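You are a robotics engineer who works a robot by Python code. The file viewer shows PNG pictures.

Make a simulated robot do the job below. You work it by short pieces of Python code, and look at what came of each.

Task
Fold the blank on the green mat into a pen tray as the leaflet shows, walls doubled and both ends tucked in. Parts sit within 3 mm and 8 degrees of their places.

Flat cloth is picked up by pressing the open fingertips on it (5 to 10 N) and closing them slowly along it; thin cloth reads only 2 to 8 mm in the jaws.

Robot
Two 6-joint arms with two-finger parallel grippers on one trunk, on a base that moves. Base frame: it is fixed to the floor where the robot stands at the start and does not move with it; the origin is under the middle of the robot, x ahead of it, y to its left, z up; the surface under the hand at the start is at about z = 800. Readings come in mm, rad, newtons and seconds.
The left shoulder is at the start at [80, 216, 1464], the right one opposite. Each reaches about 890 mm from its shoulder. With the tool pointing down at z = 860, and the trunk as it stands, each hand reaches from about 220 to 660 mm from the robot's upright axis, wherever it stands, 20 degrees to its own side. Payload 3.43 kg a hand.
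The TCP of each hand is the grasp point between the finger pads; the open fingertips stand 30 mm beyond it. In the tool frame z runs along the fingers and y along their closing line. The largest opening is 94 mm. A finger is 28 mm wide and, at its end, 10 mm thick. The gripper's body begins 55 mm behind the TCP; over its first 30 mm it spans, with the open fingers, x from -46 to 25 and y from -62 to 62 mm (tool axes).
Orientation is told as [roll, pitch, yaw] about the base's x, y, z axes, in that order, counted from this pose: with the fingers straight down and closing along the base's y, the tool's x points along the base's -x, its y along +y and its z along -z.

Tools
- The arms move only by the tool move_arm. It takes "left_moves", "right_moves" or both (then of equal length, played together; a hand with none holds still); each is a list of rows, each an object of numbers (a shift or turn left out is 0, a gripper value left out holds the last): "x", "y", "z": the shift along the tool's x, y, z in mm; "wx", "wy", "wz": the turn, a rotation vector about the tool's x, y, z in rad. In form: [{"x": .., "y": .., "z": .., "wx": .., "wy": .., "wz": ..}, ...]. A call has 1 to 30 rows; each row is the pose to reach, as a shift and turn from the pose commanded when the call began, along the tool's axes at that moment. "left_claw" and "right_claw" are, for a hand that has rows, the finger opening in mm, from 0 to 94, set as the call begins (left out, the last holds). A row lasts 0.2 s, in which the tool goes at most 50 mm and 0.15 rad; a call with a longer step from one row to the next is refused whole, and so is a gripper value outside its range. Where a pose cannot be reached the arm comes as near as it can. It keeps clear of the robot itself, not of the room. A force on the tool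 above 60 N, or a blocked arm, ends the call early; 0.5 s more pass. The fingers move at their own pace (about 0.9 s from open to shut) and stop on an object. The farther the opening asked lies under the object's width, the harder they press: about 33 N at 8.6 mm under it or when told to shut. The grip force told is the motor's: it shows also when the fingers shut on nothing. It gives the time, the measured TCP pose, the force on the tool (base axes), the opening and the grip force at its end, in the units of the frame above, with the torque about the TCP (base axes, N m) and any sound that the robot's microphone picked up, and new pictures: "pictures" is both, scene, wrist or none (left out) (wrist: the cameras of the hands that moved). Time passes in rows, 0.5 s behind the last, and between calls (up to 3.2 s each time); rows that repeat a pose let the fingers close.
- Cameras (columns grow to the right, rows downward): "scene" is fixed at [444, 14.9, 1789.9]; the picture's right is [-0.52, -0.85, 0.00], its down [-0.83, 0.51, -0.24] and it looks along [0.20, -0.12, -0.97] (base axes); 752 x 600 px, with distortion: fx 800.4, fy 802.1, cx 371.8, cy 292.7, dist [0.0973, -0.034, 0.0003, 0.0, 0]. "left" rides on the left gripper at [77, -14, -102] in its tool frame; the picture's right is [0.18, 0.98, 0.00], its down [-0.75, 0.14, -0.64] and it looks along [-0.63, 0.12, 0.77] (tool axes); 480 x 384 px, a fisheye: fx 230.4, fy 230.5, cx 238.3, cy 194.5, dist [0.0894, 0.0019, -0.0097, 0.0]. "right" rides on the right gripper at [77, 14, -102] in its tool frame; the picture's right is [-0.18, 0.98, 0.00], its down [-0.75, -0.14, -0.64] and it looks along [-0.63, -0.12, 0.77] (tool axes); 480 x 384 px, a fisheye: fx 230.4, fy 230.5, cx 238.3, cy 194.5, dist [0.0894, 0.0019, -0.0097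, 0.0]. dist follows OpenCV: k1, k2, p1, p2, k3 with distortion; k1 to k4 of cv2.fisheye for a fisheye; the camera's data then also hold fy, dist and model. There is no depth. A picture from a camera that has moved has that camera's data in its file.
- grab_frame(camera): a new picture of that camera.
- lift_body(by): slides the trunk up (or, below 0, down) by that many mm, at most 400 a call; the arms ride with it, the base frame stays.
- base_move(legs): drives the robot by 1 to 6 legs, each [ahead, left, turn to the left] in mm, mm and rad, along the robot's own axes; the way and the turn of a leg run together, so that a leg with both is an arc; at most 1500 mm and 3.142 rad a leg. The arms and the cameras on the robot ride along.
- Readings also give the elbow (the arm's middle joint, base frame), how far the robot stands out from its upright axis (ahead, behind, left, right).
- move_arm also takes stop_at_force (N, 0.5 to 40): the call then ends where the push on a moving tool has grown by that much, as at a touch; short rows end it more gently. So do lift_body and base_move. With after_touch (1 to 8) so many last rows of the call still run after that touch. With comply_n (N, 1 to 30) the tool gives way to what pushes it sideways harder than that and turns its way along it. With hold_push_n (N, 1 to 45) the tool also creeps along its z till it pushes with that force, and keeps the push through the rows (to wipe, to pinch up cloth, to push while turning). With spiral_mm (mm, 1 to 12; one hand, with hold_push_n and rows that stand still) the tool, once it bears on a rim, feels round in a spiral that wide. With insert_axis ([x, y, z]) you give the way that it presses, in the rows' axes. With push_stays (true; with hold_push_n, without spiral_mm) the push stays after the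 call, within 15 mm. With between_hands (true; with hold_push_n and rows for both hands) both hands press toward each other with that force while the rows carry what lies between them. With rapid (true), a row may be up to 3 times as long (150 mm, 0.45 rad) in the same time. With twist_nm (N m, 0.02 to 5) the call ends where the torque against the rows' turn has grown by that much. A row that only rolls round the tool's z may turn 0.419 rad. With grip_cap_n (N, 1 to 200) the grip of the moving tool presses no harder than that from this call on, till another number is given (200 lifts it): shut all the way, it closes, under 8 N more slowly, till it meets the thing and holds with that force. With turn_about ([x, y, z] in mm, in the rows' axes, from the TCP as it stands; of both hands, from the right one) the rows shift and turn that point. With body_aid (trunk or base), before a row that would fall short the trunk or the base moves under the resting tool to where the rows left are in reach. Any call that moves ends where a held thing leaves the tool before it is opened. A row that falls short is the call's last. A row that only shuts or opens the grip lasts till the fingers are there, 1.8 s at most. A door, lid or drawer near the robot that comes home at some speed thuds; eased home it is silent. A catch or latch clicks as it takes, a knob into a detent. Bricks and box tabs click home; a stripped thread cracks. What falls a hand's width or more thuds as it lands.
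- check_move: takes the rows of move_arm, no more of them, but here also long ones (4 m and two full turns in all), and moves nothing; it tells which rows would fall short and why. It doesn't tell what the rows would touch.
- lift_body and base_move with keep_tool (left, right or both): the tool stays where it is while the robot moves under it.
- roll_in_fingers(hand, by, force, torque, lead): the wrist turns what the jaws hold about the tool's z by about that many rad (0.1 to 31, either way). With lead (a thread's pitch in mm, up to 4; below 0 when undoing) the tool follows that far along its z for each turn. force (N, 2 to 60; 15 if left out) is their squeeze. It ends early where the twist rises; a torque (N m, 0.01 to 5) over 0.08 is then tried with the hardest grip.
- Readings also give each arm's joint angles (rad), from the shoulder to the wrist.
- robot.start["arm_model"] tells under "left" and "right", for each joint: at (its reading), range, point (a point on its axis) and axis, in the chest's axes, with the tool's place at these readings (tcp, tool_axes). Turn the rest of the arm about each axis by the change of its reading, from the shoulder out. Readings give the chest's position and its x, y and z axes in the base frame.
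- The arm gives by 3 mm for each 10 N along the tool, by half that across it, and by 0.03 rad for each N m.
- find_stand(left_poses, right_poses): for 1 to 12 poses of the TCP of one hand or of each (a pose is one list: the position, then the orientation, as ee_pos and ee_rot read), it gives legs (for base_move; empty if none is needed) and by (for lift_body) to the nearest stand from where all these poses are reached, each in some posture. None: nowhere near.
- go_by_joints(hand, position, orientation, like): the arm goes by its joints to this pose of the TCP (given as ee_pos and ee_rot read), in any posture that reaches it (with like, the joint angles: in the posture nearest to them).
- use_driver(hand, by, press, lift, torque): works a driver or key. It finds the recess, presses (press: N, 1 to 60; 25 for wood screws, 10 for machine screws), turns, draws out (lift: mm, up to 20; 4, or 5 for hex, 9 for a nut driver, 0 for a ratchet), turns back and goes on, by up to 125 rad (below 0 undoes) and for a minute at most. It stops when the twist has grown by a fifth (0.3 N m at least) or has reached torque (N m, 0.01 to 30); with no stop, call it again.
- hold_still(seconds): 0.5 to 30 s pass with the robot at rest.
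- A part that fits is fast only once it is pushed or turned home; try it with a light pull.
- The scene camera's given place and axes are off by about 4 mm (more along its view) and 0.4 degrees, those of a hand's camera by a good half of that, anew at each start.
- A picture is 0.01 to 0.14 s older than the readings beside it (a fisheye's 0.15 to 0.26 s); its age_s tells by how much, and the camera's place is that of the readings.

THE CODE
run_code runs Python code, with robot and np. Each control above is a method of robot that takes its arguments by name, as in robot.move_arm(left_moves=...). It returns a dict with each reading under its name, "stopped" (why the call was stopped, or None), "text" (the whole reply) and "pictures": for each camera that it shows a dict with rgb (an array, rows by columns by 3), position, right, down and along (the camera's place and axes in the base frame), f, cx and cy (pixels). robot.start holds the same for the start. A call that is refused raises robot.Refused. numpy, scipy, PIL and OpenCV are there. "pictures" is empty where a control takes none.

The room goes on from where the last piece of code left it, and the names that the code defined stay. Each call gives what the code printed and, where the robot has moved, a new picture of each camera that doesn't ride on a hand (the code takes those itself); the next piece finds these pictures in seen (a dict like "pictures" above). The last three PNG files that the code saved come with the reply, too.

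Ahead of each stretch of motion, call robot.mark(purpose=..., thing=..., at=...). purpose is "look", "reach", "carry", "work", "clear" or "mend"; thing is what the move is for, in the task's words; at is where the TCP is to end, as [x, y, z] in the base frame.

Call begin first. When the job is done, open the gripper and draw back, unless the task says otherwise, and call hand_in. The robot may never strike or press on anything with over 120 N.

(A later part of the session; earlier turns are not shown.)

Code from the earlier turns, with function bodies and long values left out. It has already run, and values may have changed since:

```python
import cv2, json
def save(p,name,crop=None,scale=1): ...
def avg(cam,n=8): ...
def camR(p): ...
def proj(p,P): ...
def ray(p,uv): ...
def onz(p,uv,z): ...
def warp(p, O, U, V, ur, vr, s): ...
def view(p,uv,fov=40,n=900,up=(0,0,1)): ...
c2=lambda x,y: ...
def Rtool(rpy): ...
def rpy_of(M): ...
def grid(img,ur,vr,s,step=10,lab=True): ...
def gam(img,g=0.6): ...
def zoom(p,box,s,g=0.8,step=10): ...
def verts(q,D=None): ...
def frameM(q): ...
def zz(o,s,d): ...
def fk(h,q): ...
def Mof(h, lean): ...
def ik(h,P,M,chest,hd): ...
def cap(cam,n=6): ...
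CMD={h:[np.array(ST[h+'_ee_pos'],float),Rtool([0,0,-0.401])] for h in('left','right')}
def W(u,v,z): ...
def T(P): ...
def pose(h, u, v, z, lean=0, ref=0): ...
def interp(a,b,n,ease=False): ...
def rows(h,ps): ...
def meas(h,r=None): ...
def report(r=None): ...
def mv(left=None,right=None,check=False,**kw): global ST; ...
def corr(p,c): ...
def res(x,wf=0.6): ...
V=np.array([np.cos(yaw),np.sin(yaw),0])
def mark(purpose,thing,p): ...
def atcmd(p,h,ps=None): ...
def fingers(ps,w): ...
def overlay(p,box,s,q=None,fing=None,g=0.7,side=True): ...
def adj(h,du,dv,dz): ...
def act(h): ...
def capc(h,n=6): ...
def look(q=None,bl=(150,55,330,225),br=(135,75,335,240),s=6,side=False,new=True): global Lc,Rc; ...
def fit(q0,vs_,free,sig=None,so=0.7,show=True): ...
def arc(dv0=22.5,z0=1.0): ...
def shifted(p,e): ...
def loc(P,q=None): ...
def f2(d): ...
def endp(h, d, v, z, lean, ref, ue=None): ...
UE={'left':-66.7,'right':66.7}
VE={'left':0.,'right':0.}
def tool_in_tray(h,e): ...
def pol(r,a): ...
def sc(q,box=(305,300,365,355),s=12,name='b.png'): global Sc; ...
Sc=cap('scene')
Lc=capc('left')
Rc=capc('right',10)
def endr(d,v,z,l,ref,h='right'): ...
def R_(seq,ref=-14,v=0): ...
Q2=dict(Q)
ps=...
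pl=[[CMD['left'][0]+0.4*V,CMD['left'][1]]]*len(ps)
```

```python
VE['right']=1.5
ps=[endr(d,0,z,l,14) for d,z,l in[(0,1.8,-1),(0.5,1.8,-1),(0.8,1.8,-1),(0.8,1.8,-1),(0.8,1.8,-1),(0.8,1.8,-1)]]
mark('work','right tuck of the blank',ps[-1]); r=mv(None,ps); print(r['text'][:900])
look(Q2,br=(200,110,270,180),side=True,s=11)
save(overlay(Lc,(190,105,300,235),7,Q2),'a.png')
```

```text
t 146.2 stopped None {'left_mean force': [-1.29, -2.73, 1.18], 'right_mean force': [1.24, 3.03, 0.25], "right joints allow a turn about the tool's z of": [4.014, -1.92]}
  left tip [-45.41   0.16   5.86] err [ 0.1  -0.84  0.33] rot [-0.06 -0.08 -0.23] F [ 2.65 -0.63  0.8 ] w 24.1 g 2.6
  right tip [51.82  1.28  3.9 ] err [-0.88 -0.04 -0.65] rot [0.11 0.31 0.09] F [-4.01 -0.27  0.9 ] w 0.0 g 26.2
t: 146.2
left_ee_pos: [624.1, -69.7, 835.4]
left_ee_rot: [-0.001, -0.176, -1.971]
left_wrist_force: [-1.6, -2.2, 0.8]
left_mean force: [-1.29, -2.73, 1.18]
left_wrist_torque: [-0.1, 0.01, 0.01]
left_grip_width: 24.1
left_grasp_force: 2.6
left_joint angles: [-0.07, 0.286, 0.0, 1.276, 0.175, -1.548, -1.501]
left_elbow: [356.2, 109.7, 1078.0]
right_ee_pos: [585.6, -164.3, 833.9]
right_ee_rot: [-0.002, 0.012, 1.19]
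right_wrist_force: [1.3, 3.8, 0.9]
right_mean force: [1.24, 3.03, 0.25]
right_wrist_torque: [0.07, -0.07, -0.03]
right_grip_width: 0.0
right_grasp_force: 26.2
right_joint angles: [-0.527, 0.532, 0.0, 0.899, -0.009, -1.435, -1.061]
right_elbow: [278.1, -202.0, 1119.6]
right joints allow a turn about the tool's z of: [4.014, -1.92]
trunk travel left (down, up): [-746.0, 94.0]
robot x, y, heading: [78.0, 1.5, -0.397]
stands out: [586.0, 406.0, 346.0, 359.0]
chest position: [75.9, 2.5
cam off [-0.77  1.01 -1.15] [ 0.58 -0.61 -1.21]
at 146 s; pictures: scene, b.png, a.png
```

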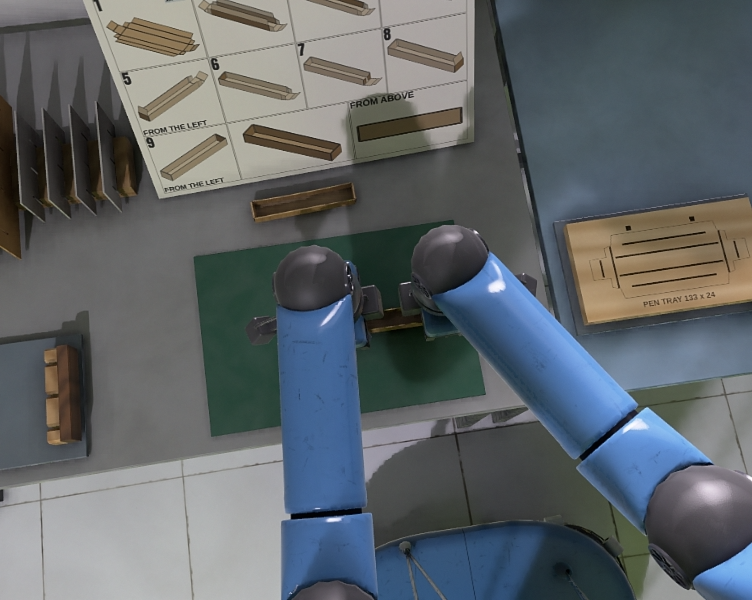

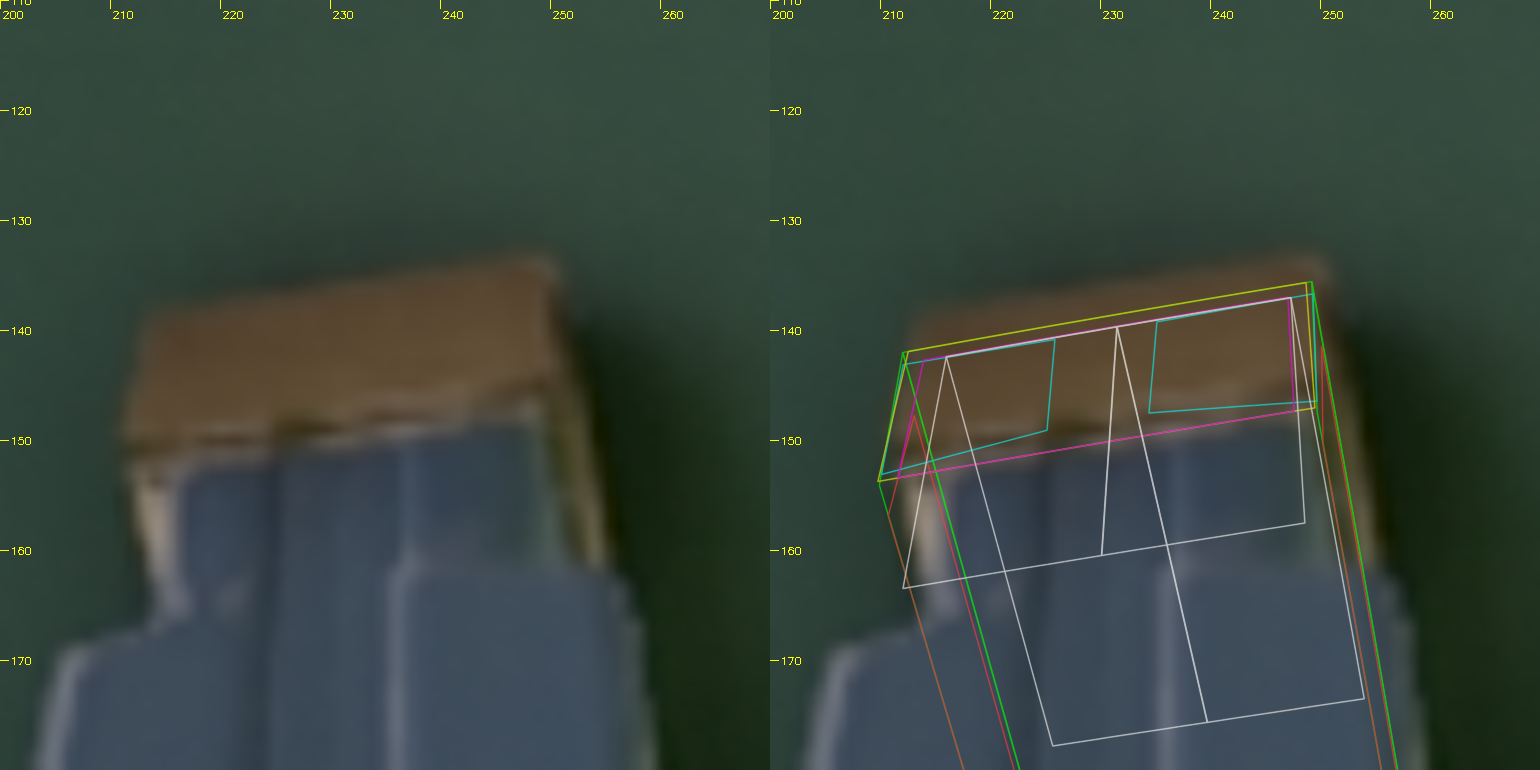

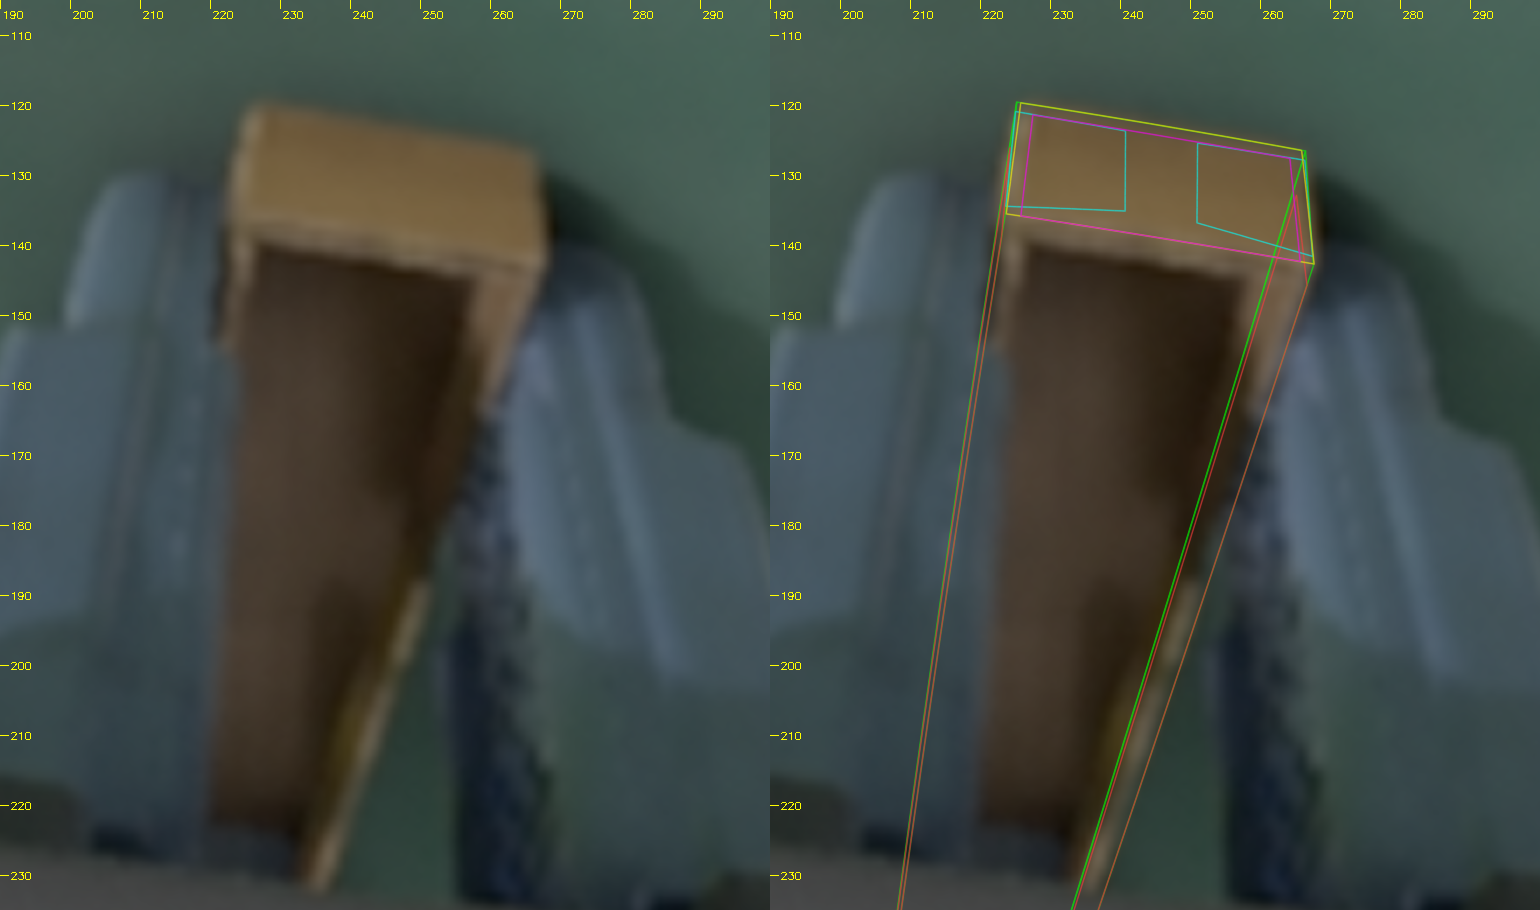

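```python
ps=[endr(d,0,z,l,14) for d,z,l in[(-1.5,2,-0.5),(-4,3,0),(-6,7,1),(-6.5,13,2),(-6,20,3),(-4,25,5)]]
mark('clear','right tuck of the blank',ps[-1]); r=mv(None,ps)
ps=[endr(d,0,z,l,14) for d,z,l in[(2,28,7),(12,30,10),(24,30,13),(32,30,15)]]
mark('clear','right tuck of the blank',ps[-1]); r=mv(None,ps,right_claw=50)
look(Q2,br=(190,140,290,240),side=True,s=8)
save(overlay(Lc,(190,105,300,235),7,Q2),'a.png')
sc(Q2,(395,285,465,340),11,'c.png')
```

```text
t 147.8 stopped None {"right joints allow a turn about the tool's z of": [2.618, -1.92]}
  left tip [-45.89   1.71   4.93] err [-0.38  0.71 -0.6 ] rot [ 0.    0.26 -0.11] F [ 0.34 -0.29  0.1 ] w 24.1 g 3.5
  right tip [49.16  2.86 29.82] err [1.2  1.61 0.6 ] rot [ 0.17  0.22 -0.1 ] F [ 0.42  0.29 -0.1 ] w 0.0 g 25.9
t 148.9 stopped None {"right joints allow a turn about the tool's z of": [4.189, -1.745]}
  left tip [-45.89   1.71   4.93] err [-0.38  0.71 -0.6 ] rot [ 0.    0.26 -0.11] F [-0.38 -0.92  1.7 ] w 24.1 g 4.1
  right tip [85.38  2.75 36.76] err [1.   0.99 0.13] rot [-0.    0.24  0.14] F [-0.48 -0.42  1.3 ] w 49.5 g 0.1
cam off [-1.31  1.69 -0.65] [ 1.68 -1.05 -0.3 ]
at 149 s; pictures: scene, b.png, a.png, c.png
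```

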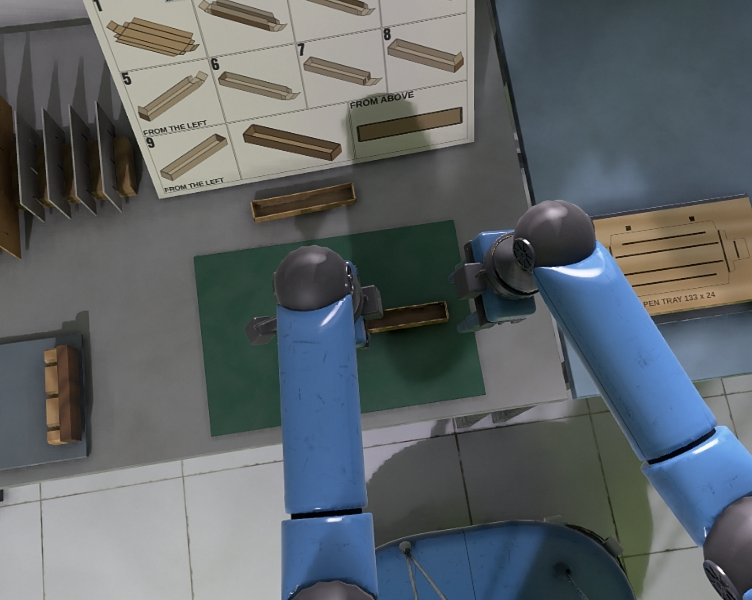

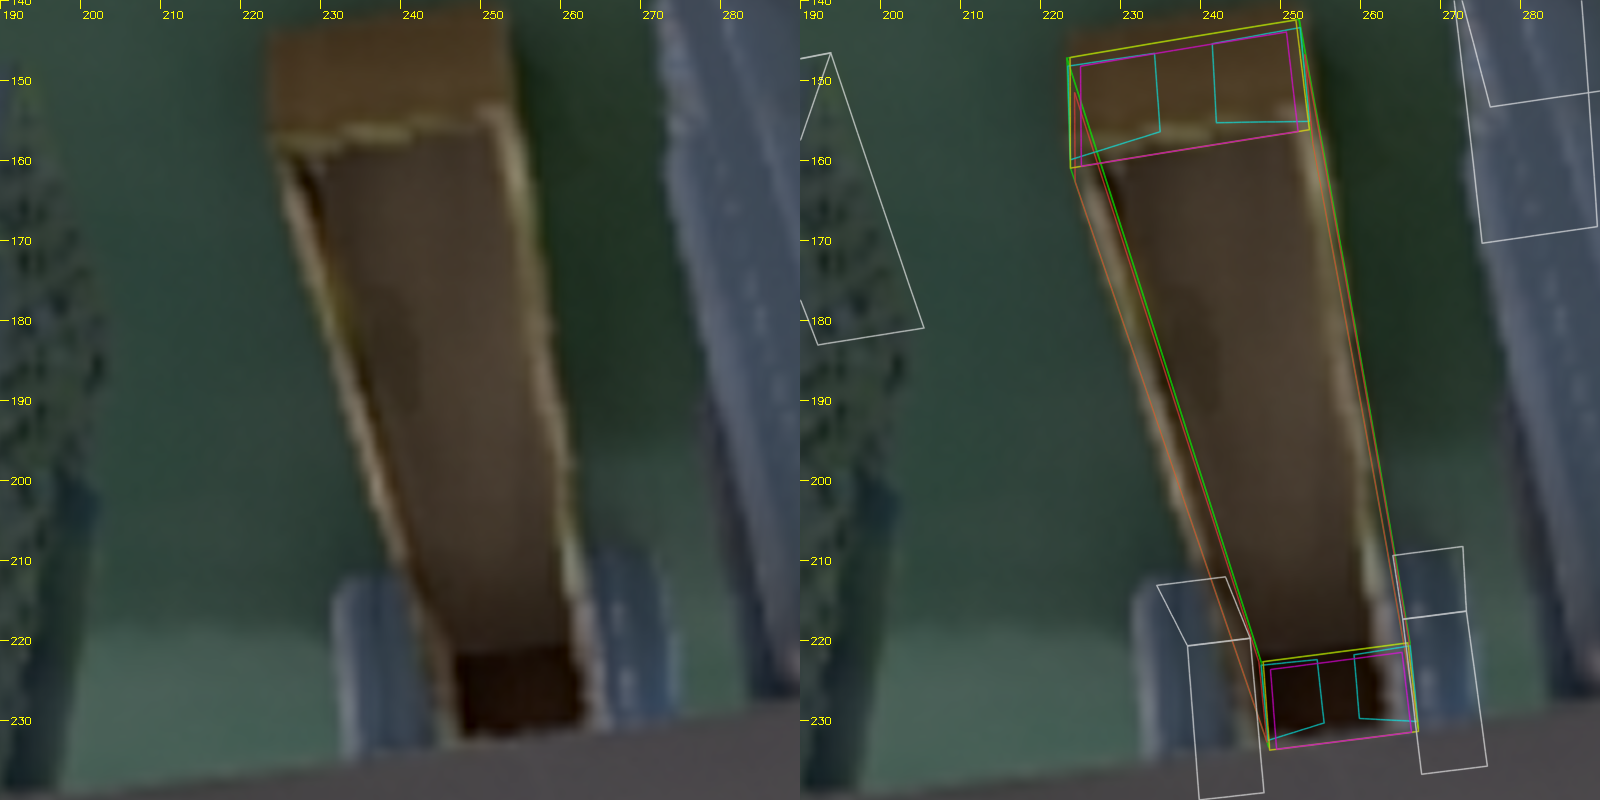

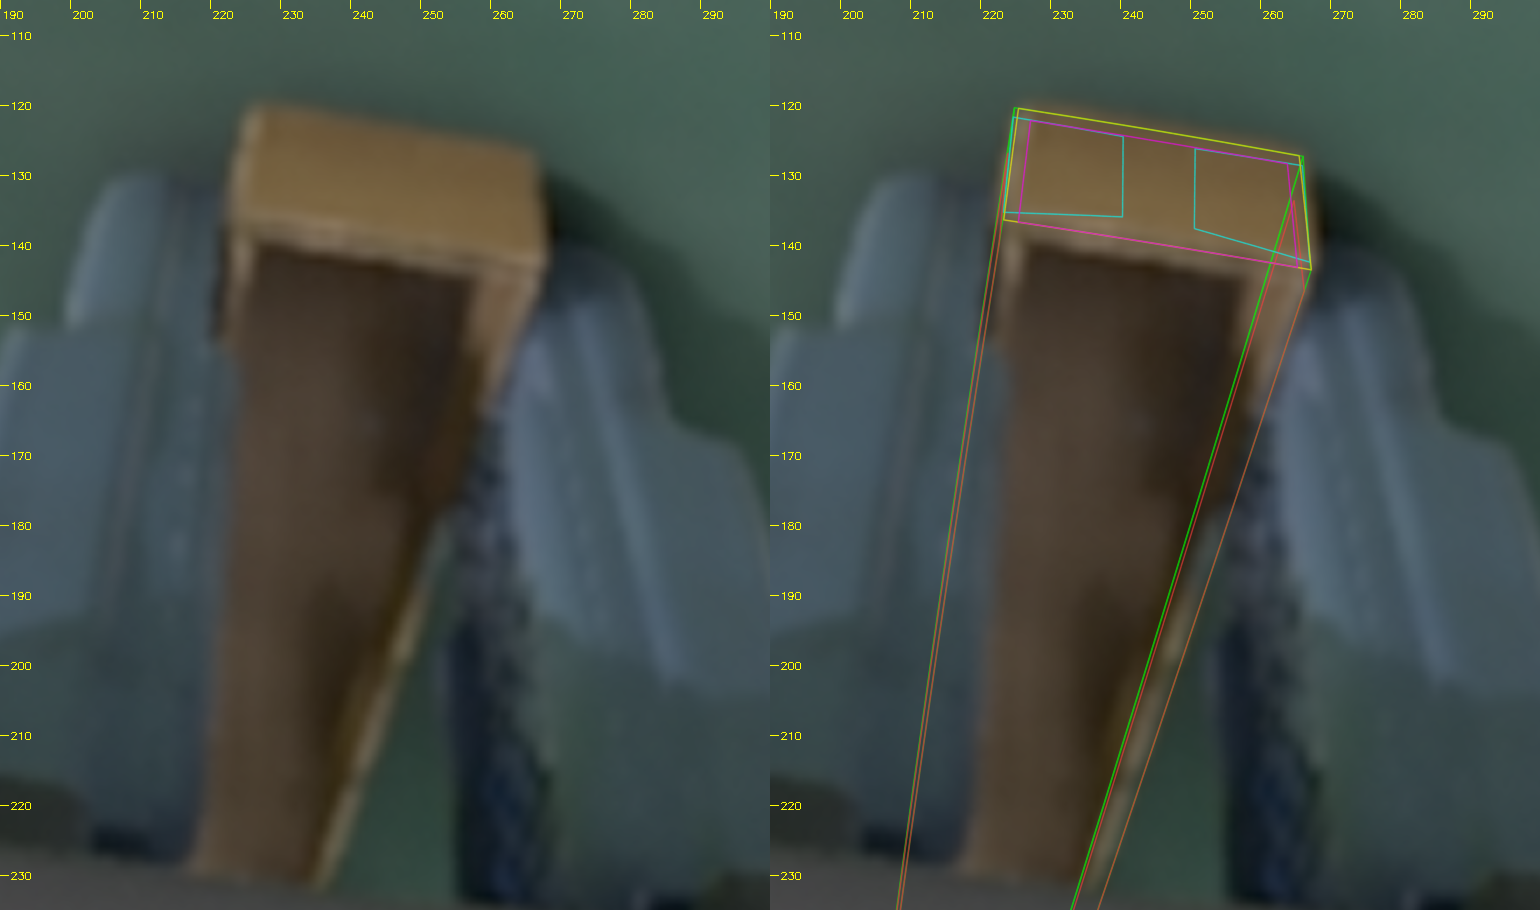

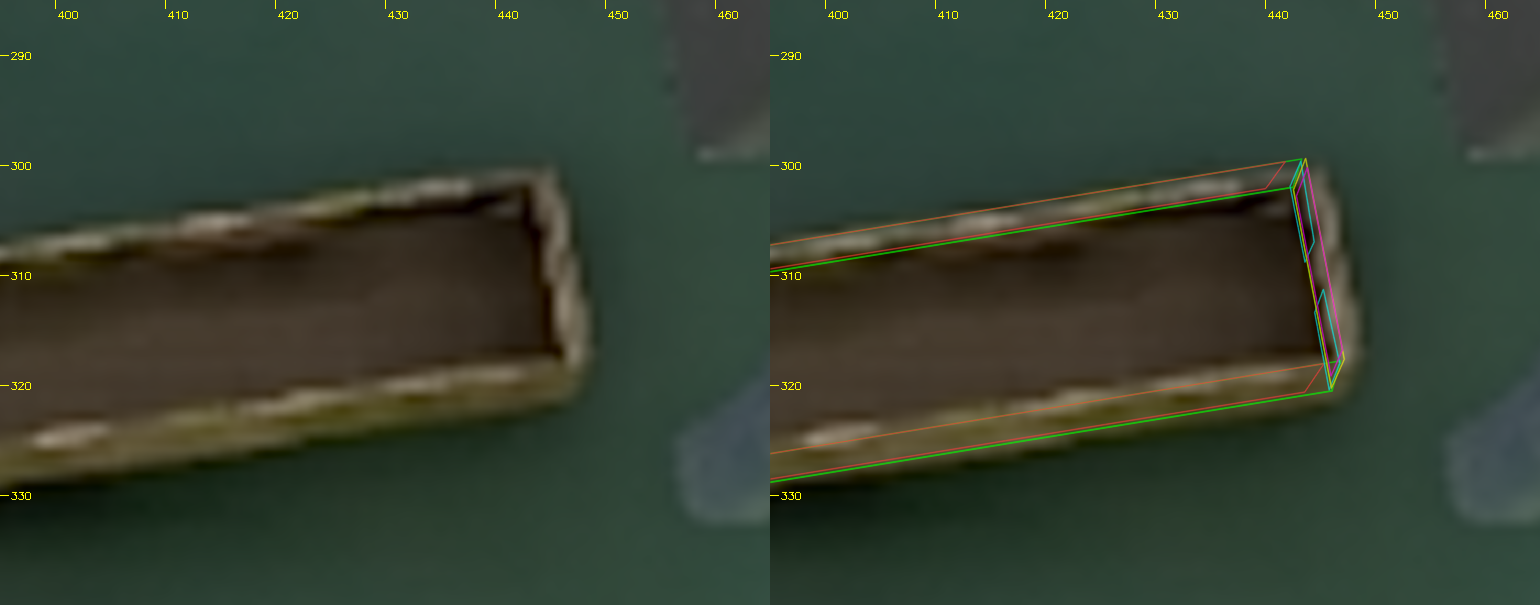

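```python
R0=Rc; L0=Lc; S0=Sc
pl=[CMD['left']]*2
mark('clear','pen tray',pl[-1]); r=mv(pl,None,left_claw=44)
ims=[zoom(R0,(205,130,285,240),5,0.7)]; iml=[zoom(L0,(200,105,290,235),4.5,0.7)]
for dt in(0,2,4):
    if dt: ST=robot.hold_still(seconds=dt)
    Rc=capc('right'); Lc=capc('left'); ims.append(zoom(Rc,(205,130,285,240),5,0.7)); iml.append(zoom(Lc,(200,105,290,235),4.5,0.7))
save(np.hstack(ims),'a.png'); save(np.hstack(iml),'b.png'); report()
sc(Q2,(395,285,465,340),11,'c.png')
```

```text
t 150.1 stopped None {'left_mean force': [-0.11, 0.19, 1.01], 'right_mean force': [-0.3, -0.2, 0.13], "left joints allow a turn about the tool's z of": [1.396, -4.363]}
Traceback (most recent call last):
  File "code10", line 39, in mv
    report(r); return r
    ~~~~~~^^^
  File "code10", line 28, in report
    P,M=meas(h,r); F=np.c_[U,V,Z].T; c=CMD[h]
        ~~~~^^^^^
  File "code10", line 23, in meas
    r=r or ST; return [np.array(r[h+'_ee_pos'],float),Rtool(r[h+'_ee_rot'])]
                                                      ~~~~~^^^^^^^^^^^^^^^^
  File "code4", line 3, in Rtool
    def Rtool(rpy): return Rot.from_euler('xyz',rpy).as_matrix()@R0
                           ~~~~~~~~~~~~~~~~~~~~~~~~~~~~~~~~~~~~~^~~
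ValueError: matmul: Input operand 1 does not have enough dimensions (has 0, gufunc core with signature (n?,k),(k,m?)->(n?,m?) requires 1)
at 150 s; pictures: scene
```

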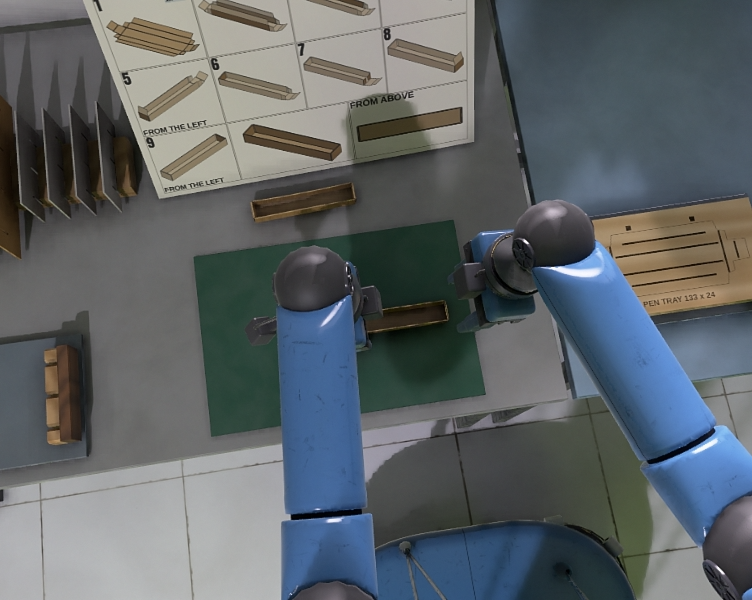

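```python
Rheld=R0; Lheld=L0; Sheld=S0; R0=np.diag([-1.,1,-1])
ims=[zoom(Rheld,(205,130,285,240),5,0.7)]; iml=[zoom(Lheld,(200,105,290,235),4.5,0.7)]
for dt in(0,2,4):
    if dt: ST=robot.hold_still(seconds=dt)
    Rc=capc('right'); Lc=capc('left'); ims.append(zoom(Rc,(205,130,285,240),5,0.7)); iml.append(zoom(Lc,(200,105,290,235),4.5,0.7))
save(np.hstack(ims),'a.png'); save(np.hstack(iml),'b.png'); report()
sc(Q2,(395,285,465,340),11,'c.png')
```

```text
t 157.9 stopped None {'left_mean force': [-0.51, 0.28, 0.96], 'right_mean force': [0.05, -0.08, 0.1]}
  left tip [-46.02   1.22   4.93] err [-0.5   0.22 -0.6 ] rot [ 0.    0.26 -0.11] F [-0.77 -0.75  0.6 ] w 44.2 g 0.1
  right tip [84.96  2.76 36.75] err [0.58 1.   0.12] rot [-0.06  0.18  0.04] F [ 0.29  0.34 -0.1 ] w 49.5 g 0.1
at 158 s; pictures: scene, a.png, b.png, c.png
```

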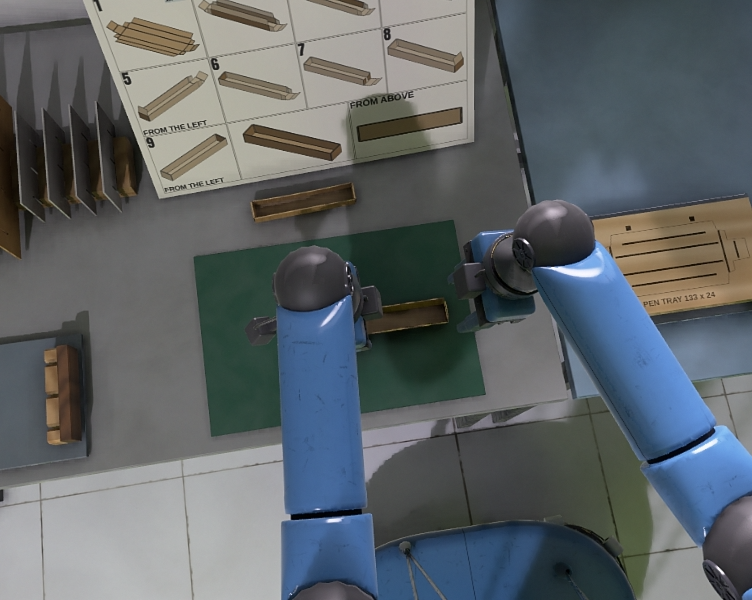

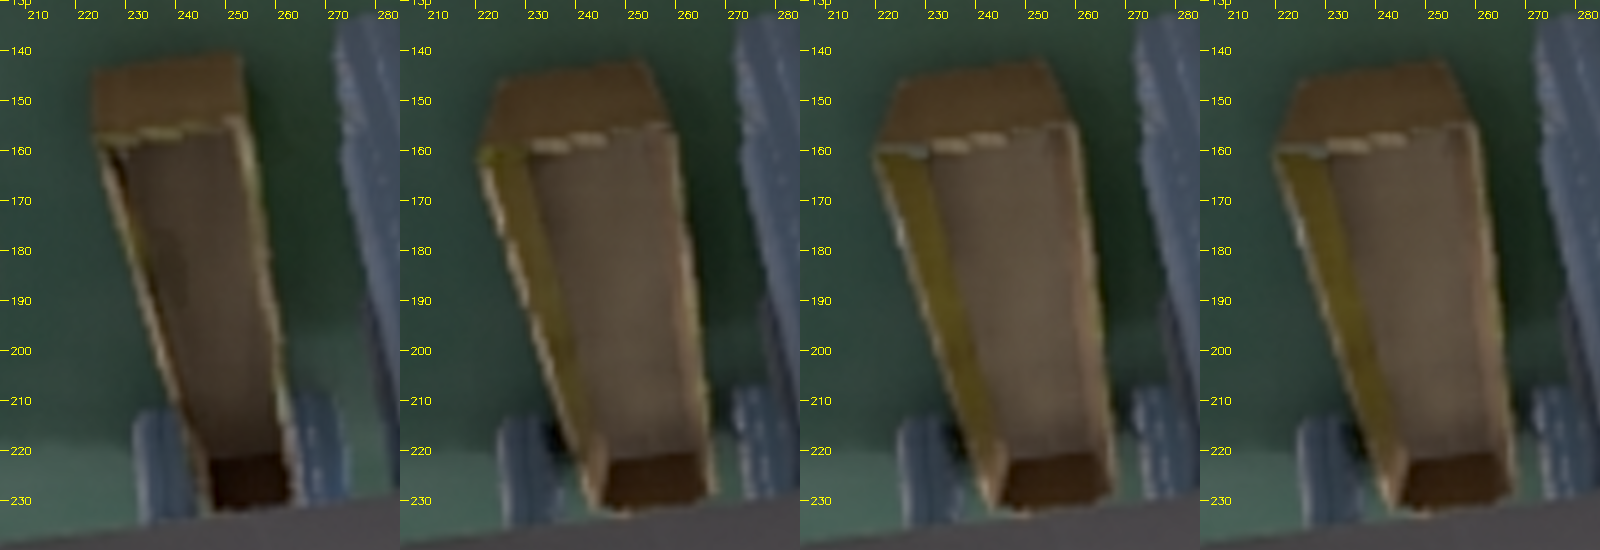

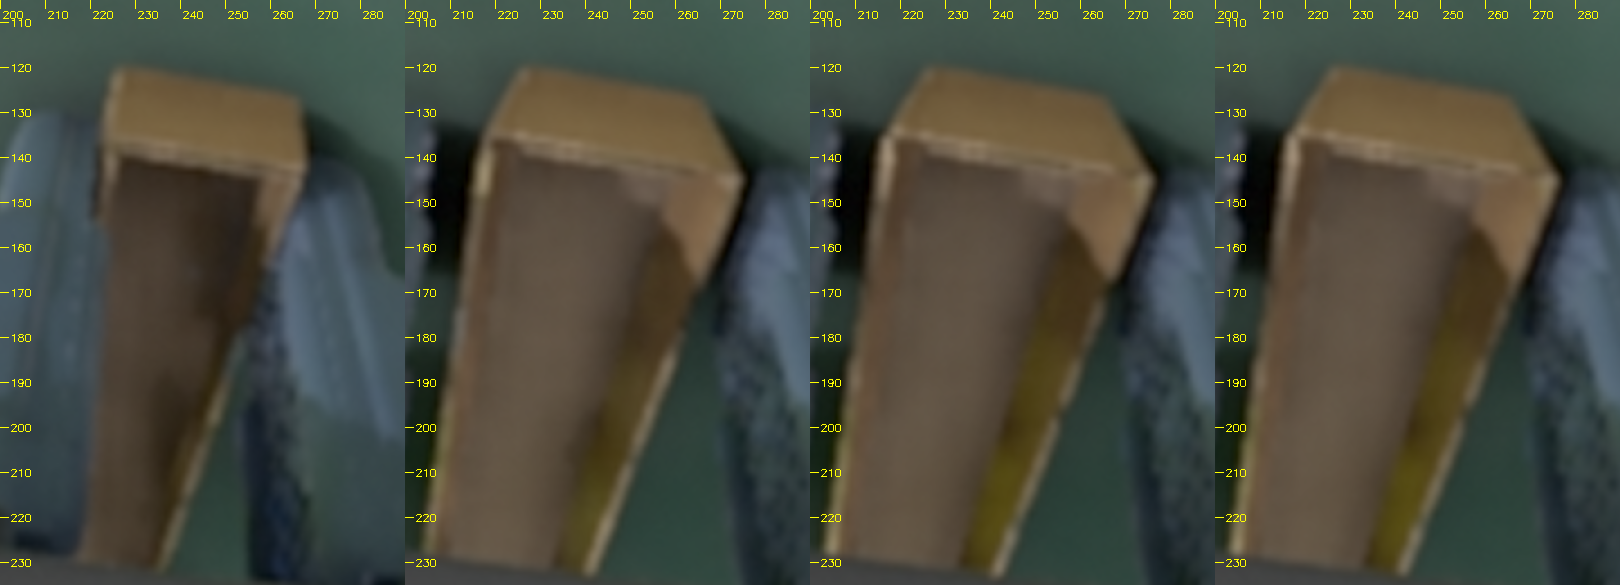

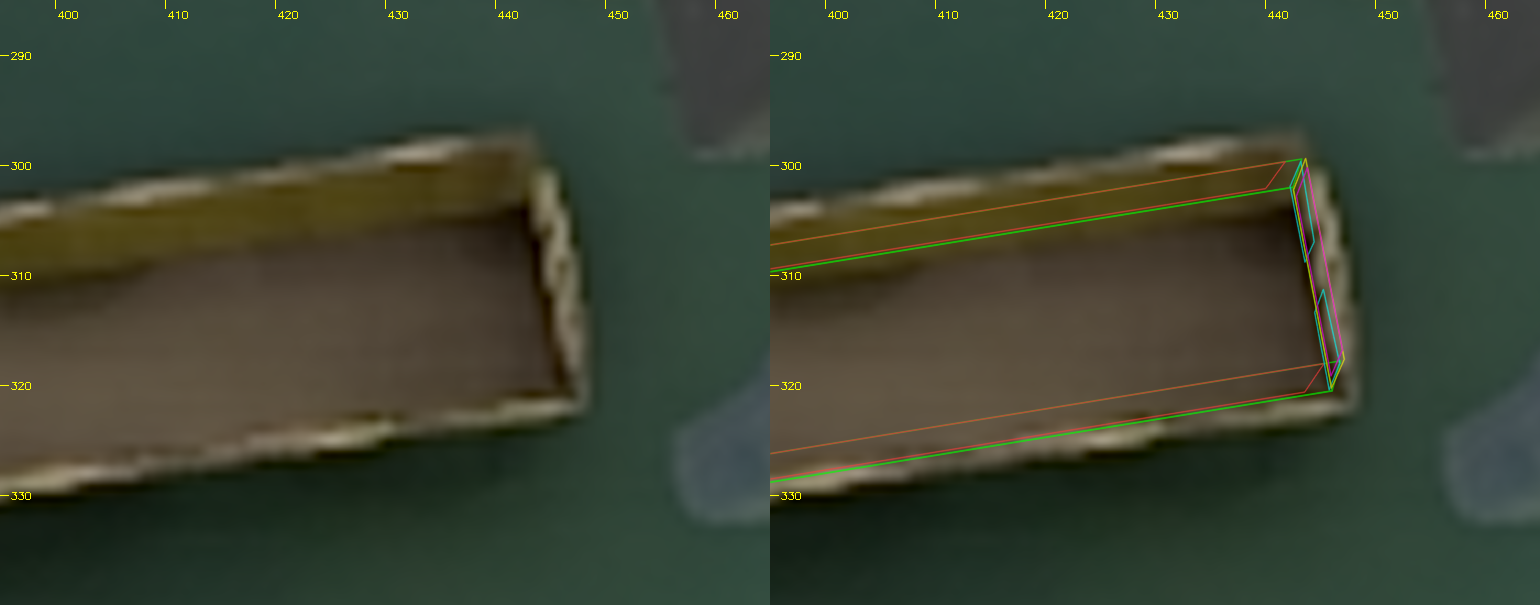

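```python
Sc=cap('scene',16)
save(zoom(Sc,(80,0,490,235),4,0.9,50),'a.png')
save(np.hstack([zoom(Lc,(205,110,285,190),10,0.7),zoom(Rc,(205,130,285,210),10,0.7)]),'b.png')
save(zoom(Sc,(240,170,370,230),12,0.7),'c.png')
```

```text
at 158 s; pictures: a.png, b.png, c.png
```

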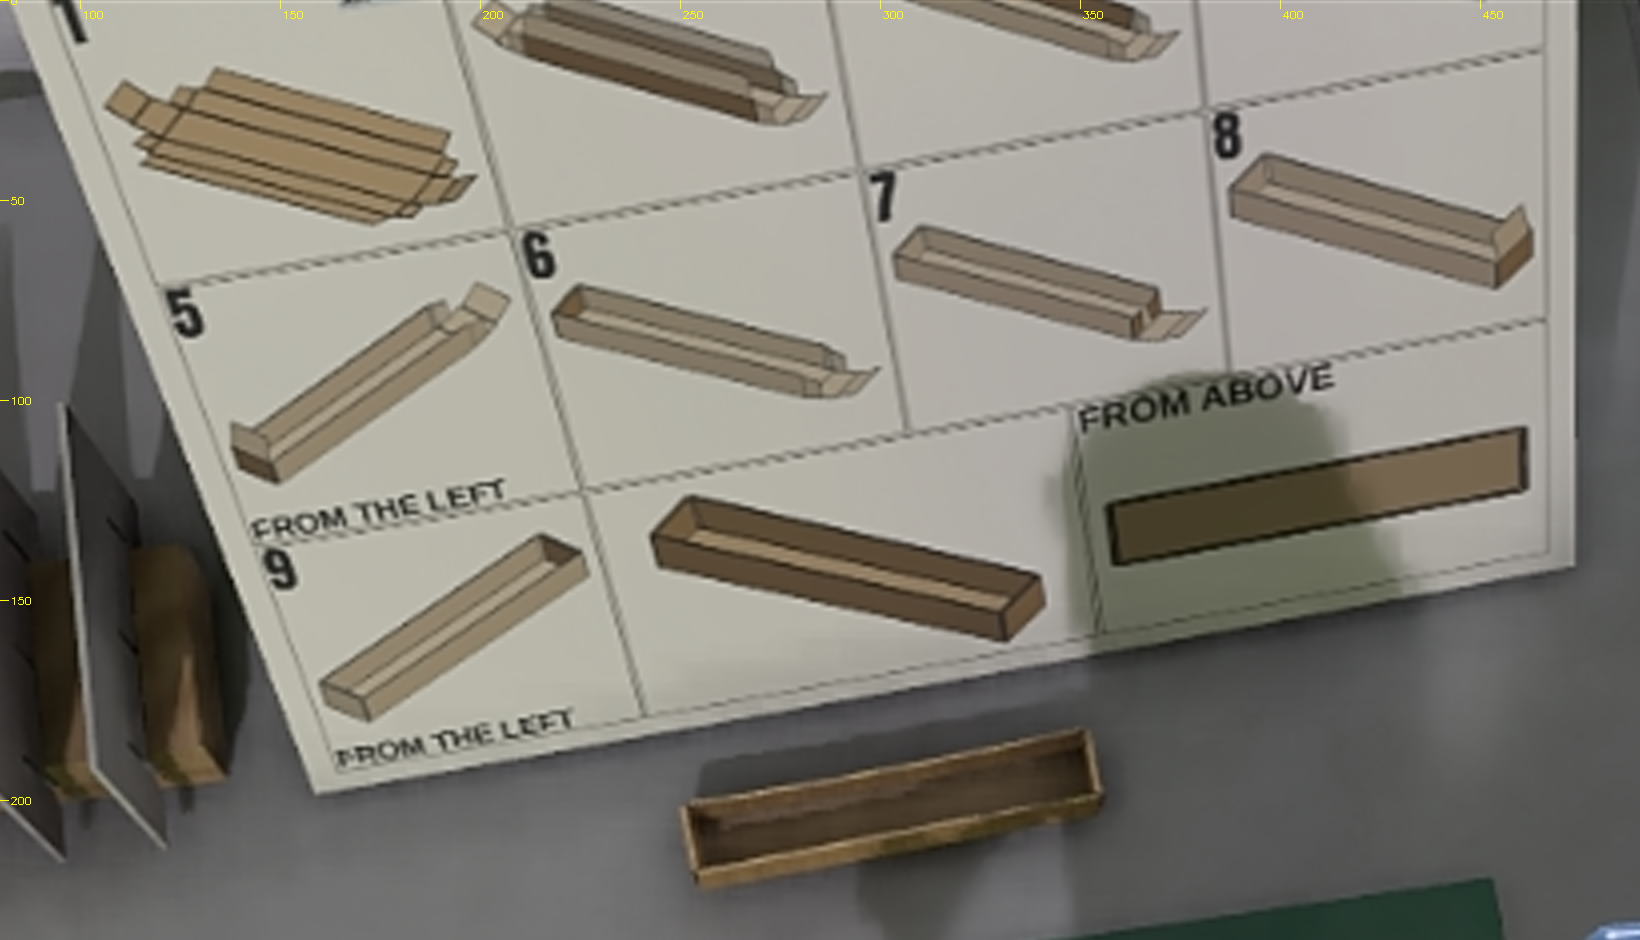

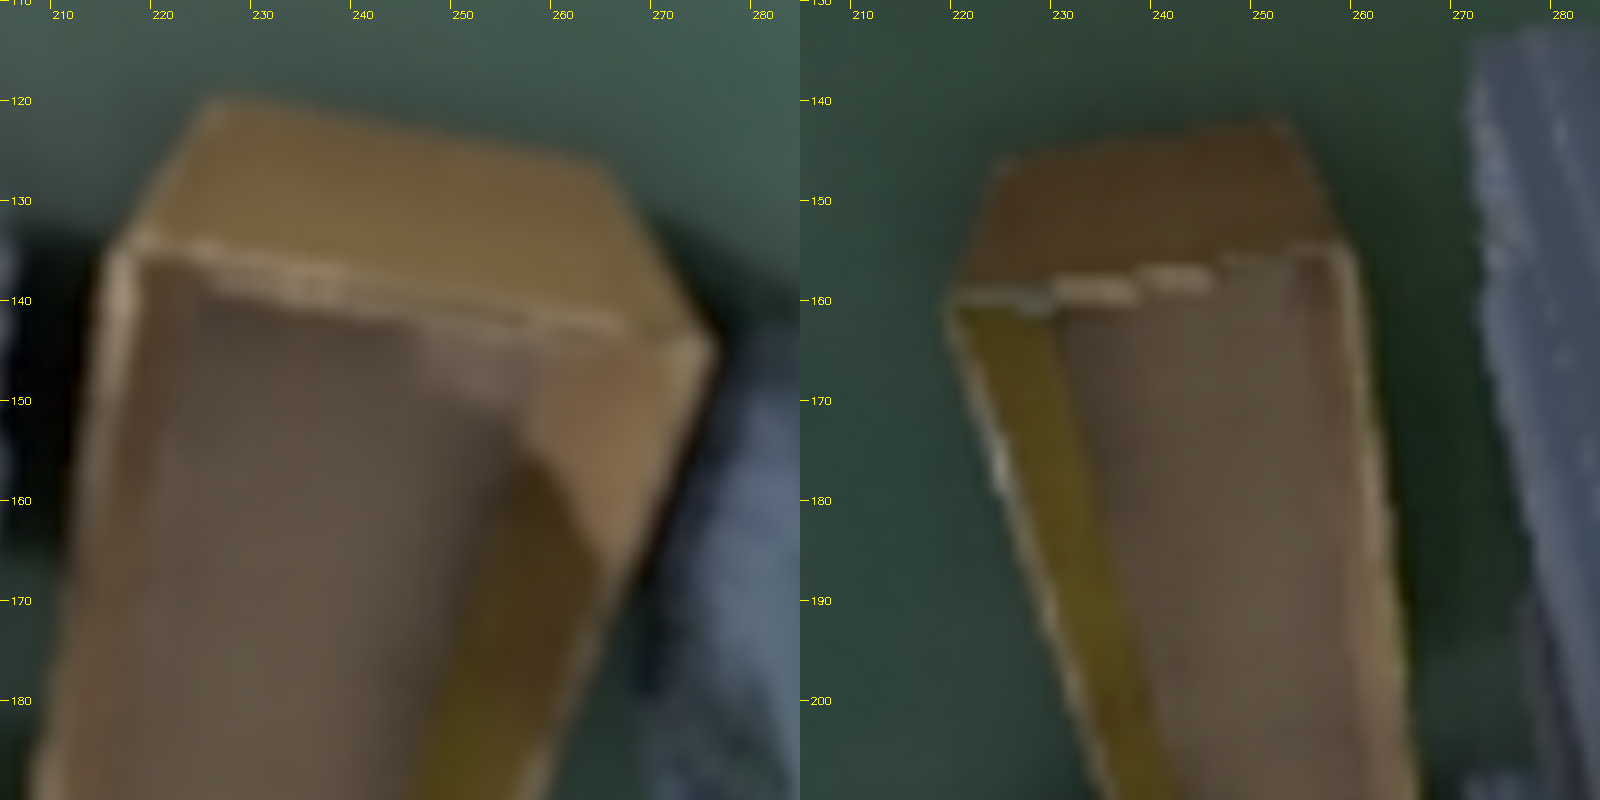

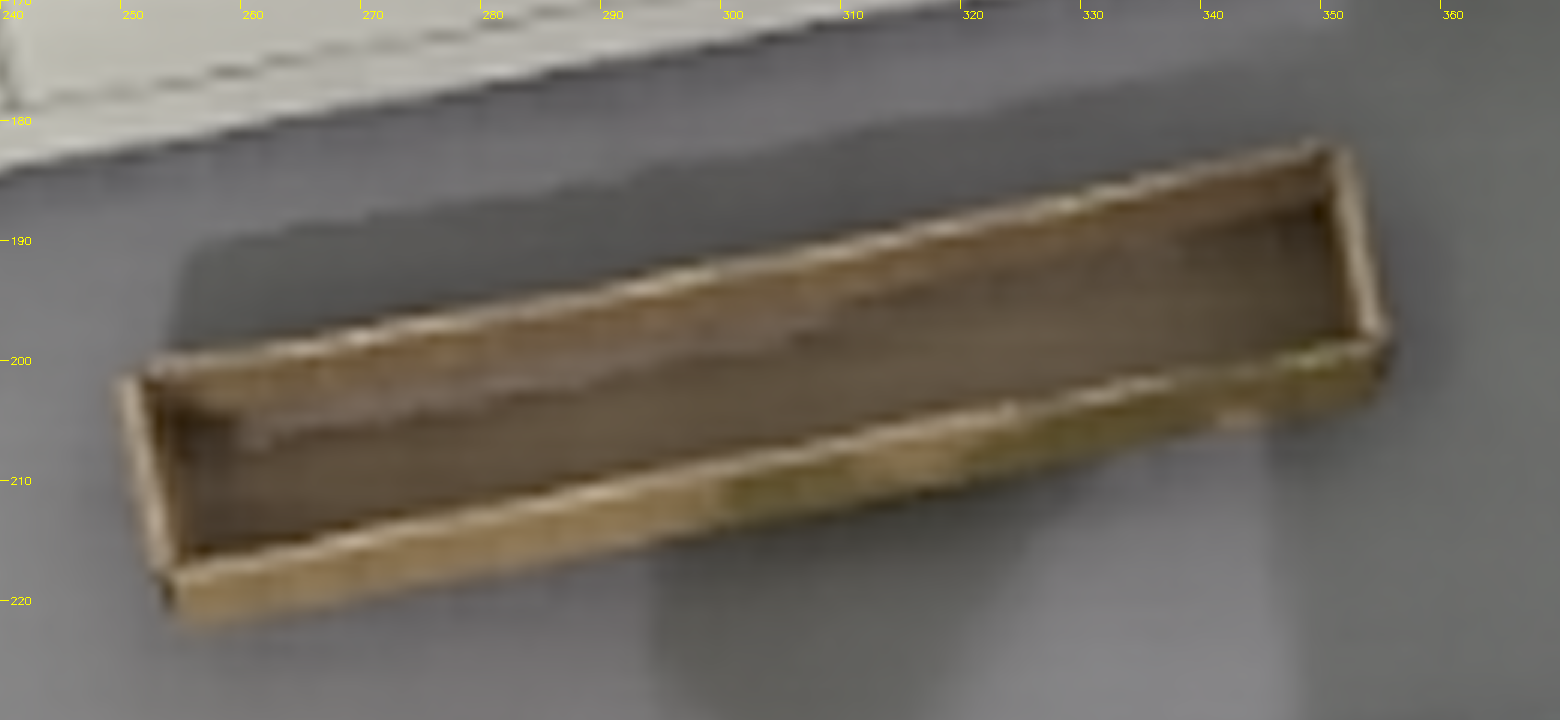

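```python
import time; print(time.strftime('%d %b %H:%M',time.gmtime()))
from scipy.ndimage import map_coordinates
oL=zz((205,110),10,dict(bNL=(211,98),bFL=(603,164),wNL=(116,245),wFL=(706,346),nNL=(190,248),nFL=(630,322)))
oR=zz((205,130),10,dict(bFR=(200,165),bNR=(488,120),wFR=(150,298),wNR=(546,249)))
oS=zz((395,285),11,dict(wFR=(530,136),wNR=(582,405),nFR=(548,170)))
Q2.update(wF=75,wN=75)
Q,e=fit(Q2,[(Rc,oR),(Sc,oS),(Lc,oL)],['x','y','z','yaw','wF','wN','nL','nR'],sig={'z':0.3})
def rim(p,us,z=15.2,q=None):
    q=q or Q; M=frameM(q); c=np.array([q['x'],q['y'],q['z']]); vv=np.arange(-21,21.01,0.1); im=np.asarray(p['rgb'],float); pr=0
    for u in us:
        uv=proj(p,[c+M@np.array([u,v,z]) for v in vv]); pr=pr+np.array([map_coordinates(im[...,k],[uv[:,1],uv[:,0]],order=1) for k in range(3)]).T
    return vv,pr/len(us)
import matplotlib; matplotlib.use('Agg'); import matplotlib.pyplot as plt
```

```text
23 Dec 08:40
x 605.3+-0.5; y -115.9+-0.5; z 802.8+-0.3; yaw -22.6+-0.3; wF 74.0+-1.0; wN 77.7+-0.9; nL 87.7+-1.0; nR 87.4+-2.7
centre [-0.78  0.69  2.85] hand offs [[0.04, -0.13, 0.31], [-0.22, 0.13, 0.0], [0.18, -0.01, 0.31]] rms 0.58
outliers [((2, 'bFL'), [1.0, 0.7])]
Traceback (most recent call last):
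  File "code88", line 13, in <module>
    import matplotlib; matplotlib.use('Agg'); import matplotlib.pyplot as plt
    ^^^^^^^^^^^^^^^^^
ModuleNotFoundError: No module named 'matplotlib'
at 158 s; pictures: none, as the robot has not moved
```

```python
def edges(p,us,z=15.2):
    vv,pr=rim(p,us,z); s=pr[:,0]; out=[]
    g=np.convolve(np.gradient(s),np.ones(5)/5,'same')
    cb=(pr[:,0]-pr[:,1]); thr=(np.median(cb[:20])+np.median(cb[170:250]))/2
    i0=np.argmax(cb>thr); i1=len(cb)-1-np.argmax(cb[::-1]>thr)
    a=max(i0-20,3); ia=a+np.argmax(g[a:i0+12]); b=i1-12; ib=b+np.argmin(g[b:min(i1+20,len(g)-3)])
    return round(vv[ia],1),round(vv[ib],1),round(vv[ib]-vv[ia],1)
def rect(p,z=15.2,s=8,g=0.7):
    M=frameM(Q); c=np.array([Q['x'],Q['y'],Q['z']]); uu,vv=np.meshgrid(np.arange(-80,80,1/s),np.arange(22,-22,-1/s))
    P=c+np.stack([uu,vv,uu*0+z],-1).reshape(-1,3)@M.T; uv=proj(p,P).reshape(uu.shape+(2,)).astype(np.float32)
    im=gam(cv2.remap(np.asarray(p['rgb'],np.float32),uv[...,0],uv[...,1],cv2.INTER_CUBIC),g)
    for v in(-12.5,12.5):
        for u in range(-80,80,10): cv2.line(im,(int((u+80)*s),int((22-v)*s)),(int((u+82)*s),int((22-v)*s)),(0,255,255),1)
    return im
usR=np.arange(0,55,1.5); usS=np.arange(-5,55,1.5)
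print('held',edges(Rheld,usR),edges(Sheld,usS)); print('free',edges(Rc,usR),edges(Sc,usS),edges(Lc,np.arange(-62,-30,1.)))
Rfree,Sfree,Lfree=Rc,Sc,Lc
save(np.vstack([rect(Rheld),rect(Rc),rect(Sc)]),'a.png')
```

```text
held (np.float64(-10.8), np.float64(13.5), np.float64(24.3)) (np.float64(-14.6), np.float64(12.4), np.float64(27.0))
free (np.float64(-15.1), np.float64(17.4), np.float64(32.5)) (np.float64(-15.8), np.float64(16.8), np.float64(32.6)) (np.float64(-15.7), np.float64(16.8), np.float64(32.5))
at 158 s; pictures: a.png
```

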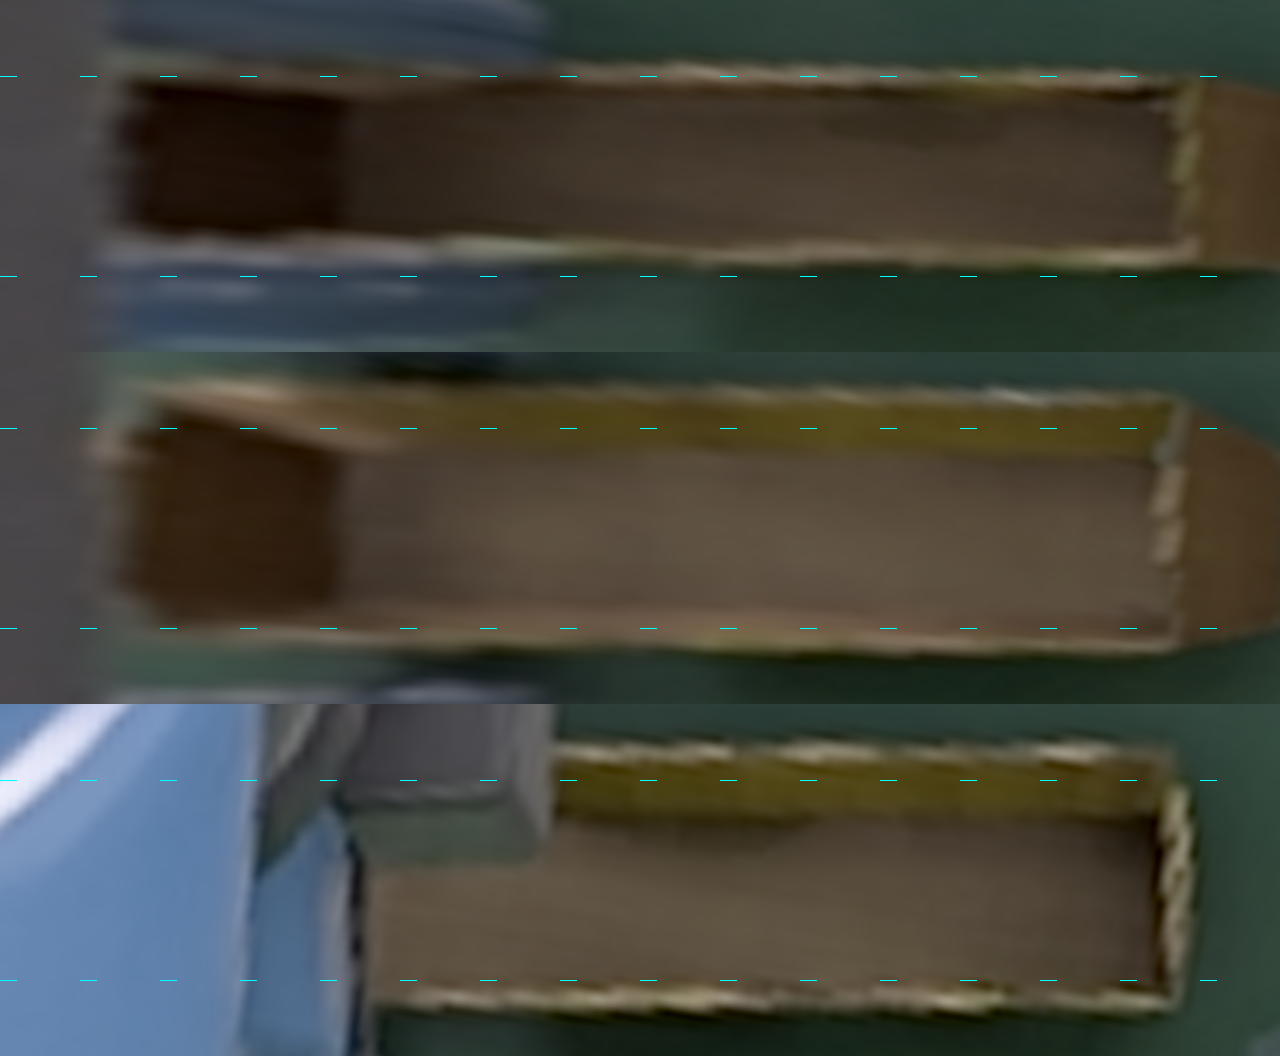

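```python
UE['left']=-67.5; VE['left']=0.6; UE['right']=65.9; VE['right']=0.9; YAW=0
pl=[endp('left',-9.5,0,z,l,14) for z,l in[(3,9),(6,8),(8.5,7),(9,6),(9,6),(9,6),(9,6),(9,6),(9,6)]]
mark('mend','long walls of the pen tray',pl[-1]); r=mv(pl,None,left_claw=16,grip_cap_n=3)
Rc=capc('right'); Lc=capc('left'); print(edges(Rc,usR))
save(np.hstack([zoom(Lc,(205,110,285,190),10,0.7),zoom(Rc,(205,130,285,210),10,0.7)]),'b.png'); save(rect(Rc),'a.png')
```

```text
t 159.8 stopped None {'left_mean force': [0.09, 0.02, 0.15], 'right_mean force': [0.2, -0.13, -0.08], "left joints allow a turn about the tool's z of": [1.396, -4.363]}
  left tip [-45.72   1.3   13.15] err [-1.64  0.7  -0.61] rot [ 0.11  0.27 -0.21] F [-0.43  0.25  1.2 ] w 22.6 g 4.0
  right tip [85.    2.67 36.75] err [0.62 0.91 0.12] rot [-0.06  0.18  0.04] F [-0.05 -0.13  0.1 ] w 49.5 g 0.0
(np.float64(-12.3), np.float64(12.6), np.float64(24.9))
at 160 s; pictures: scene, b.png, a.png
```

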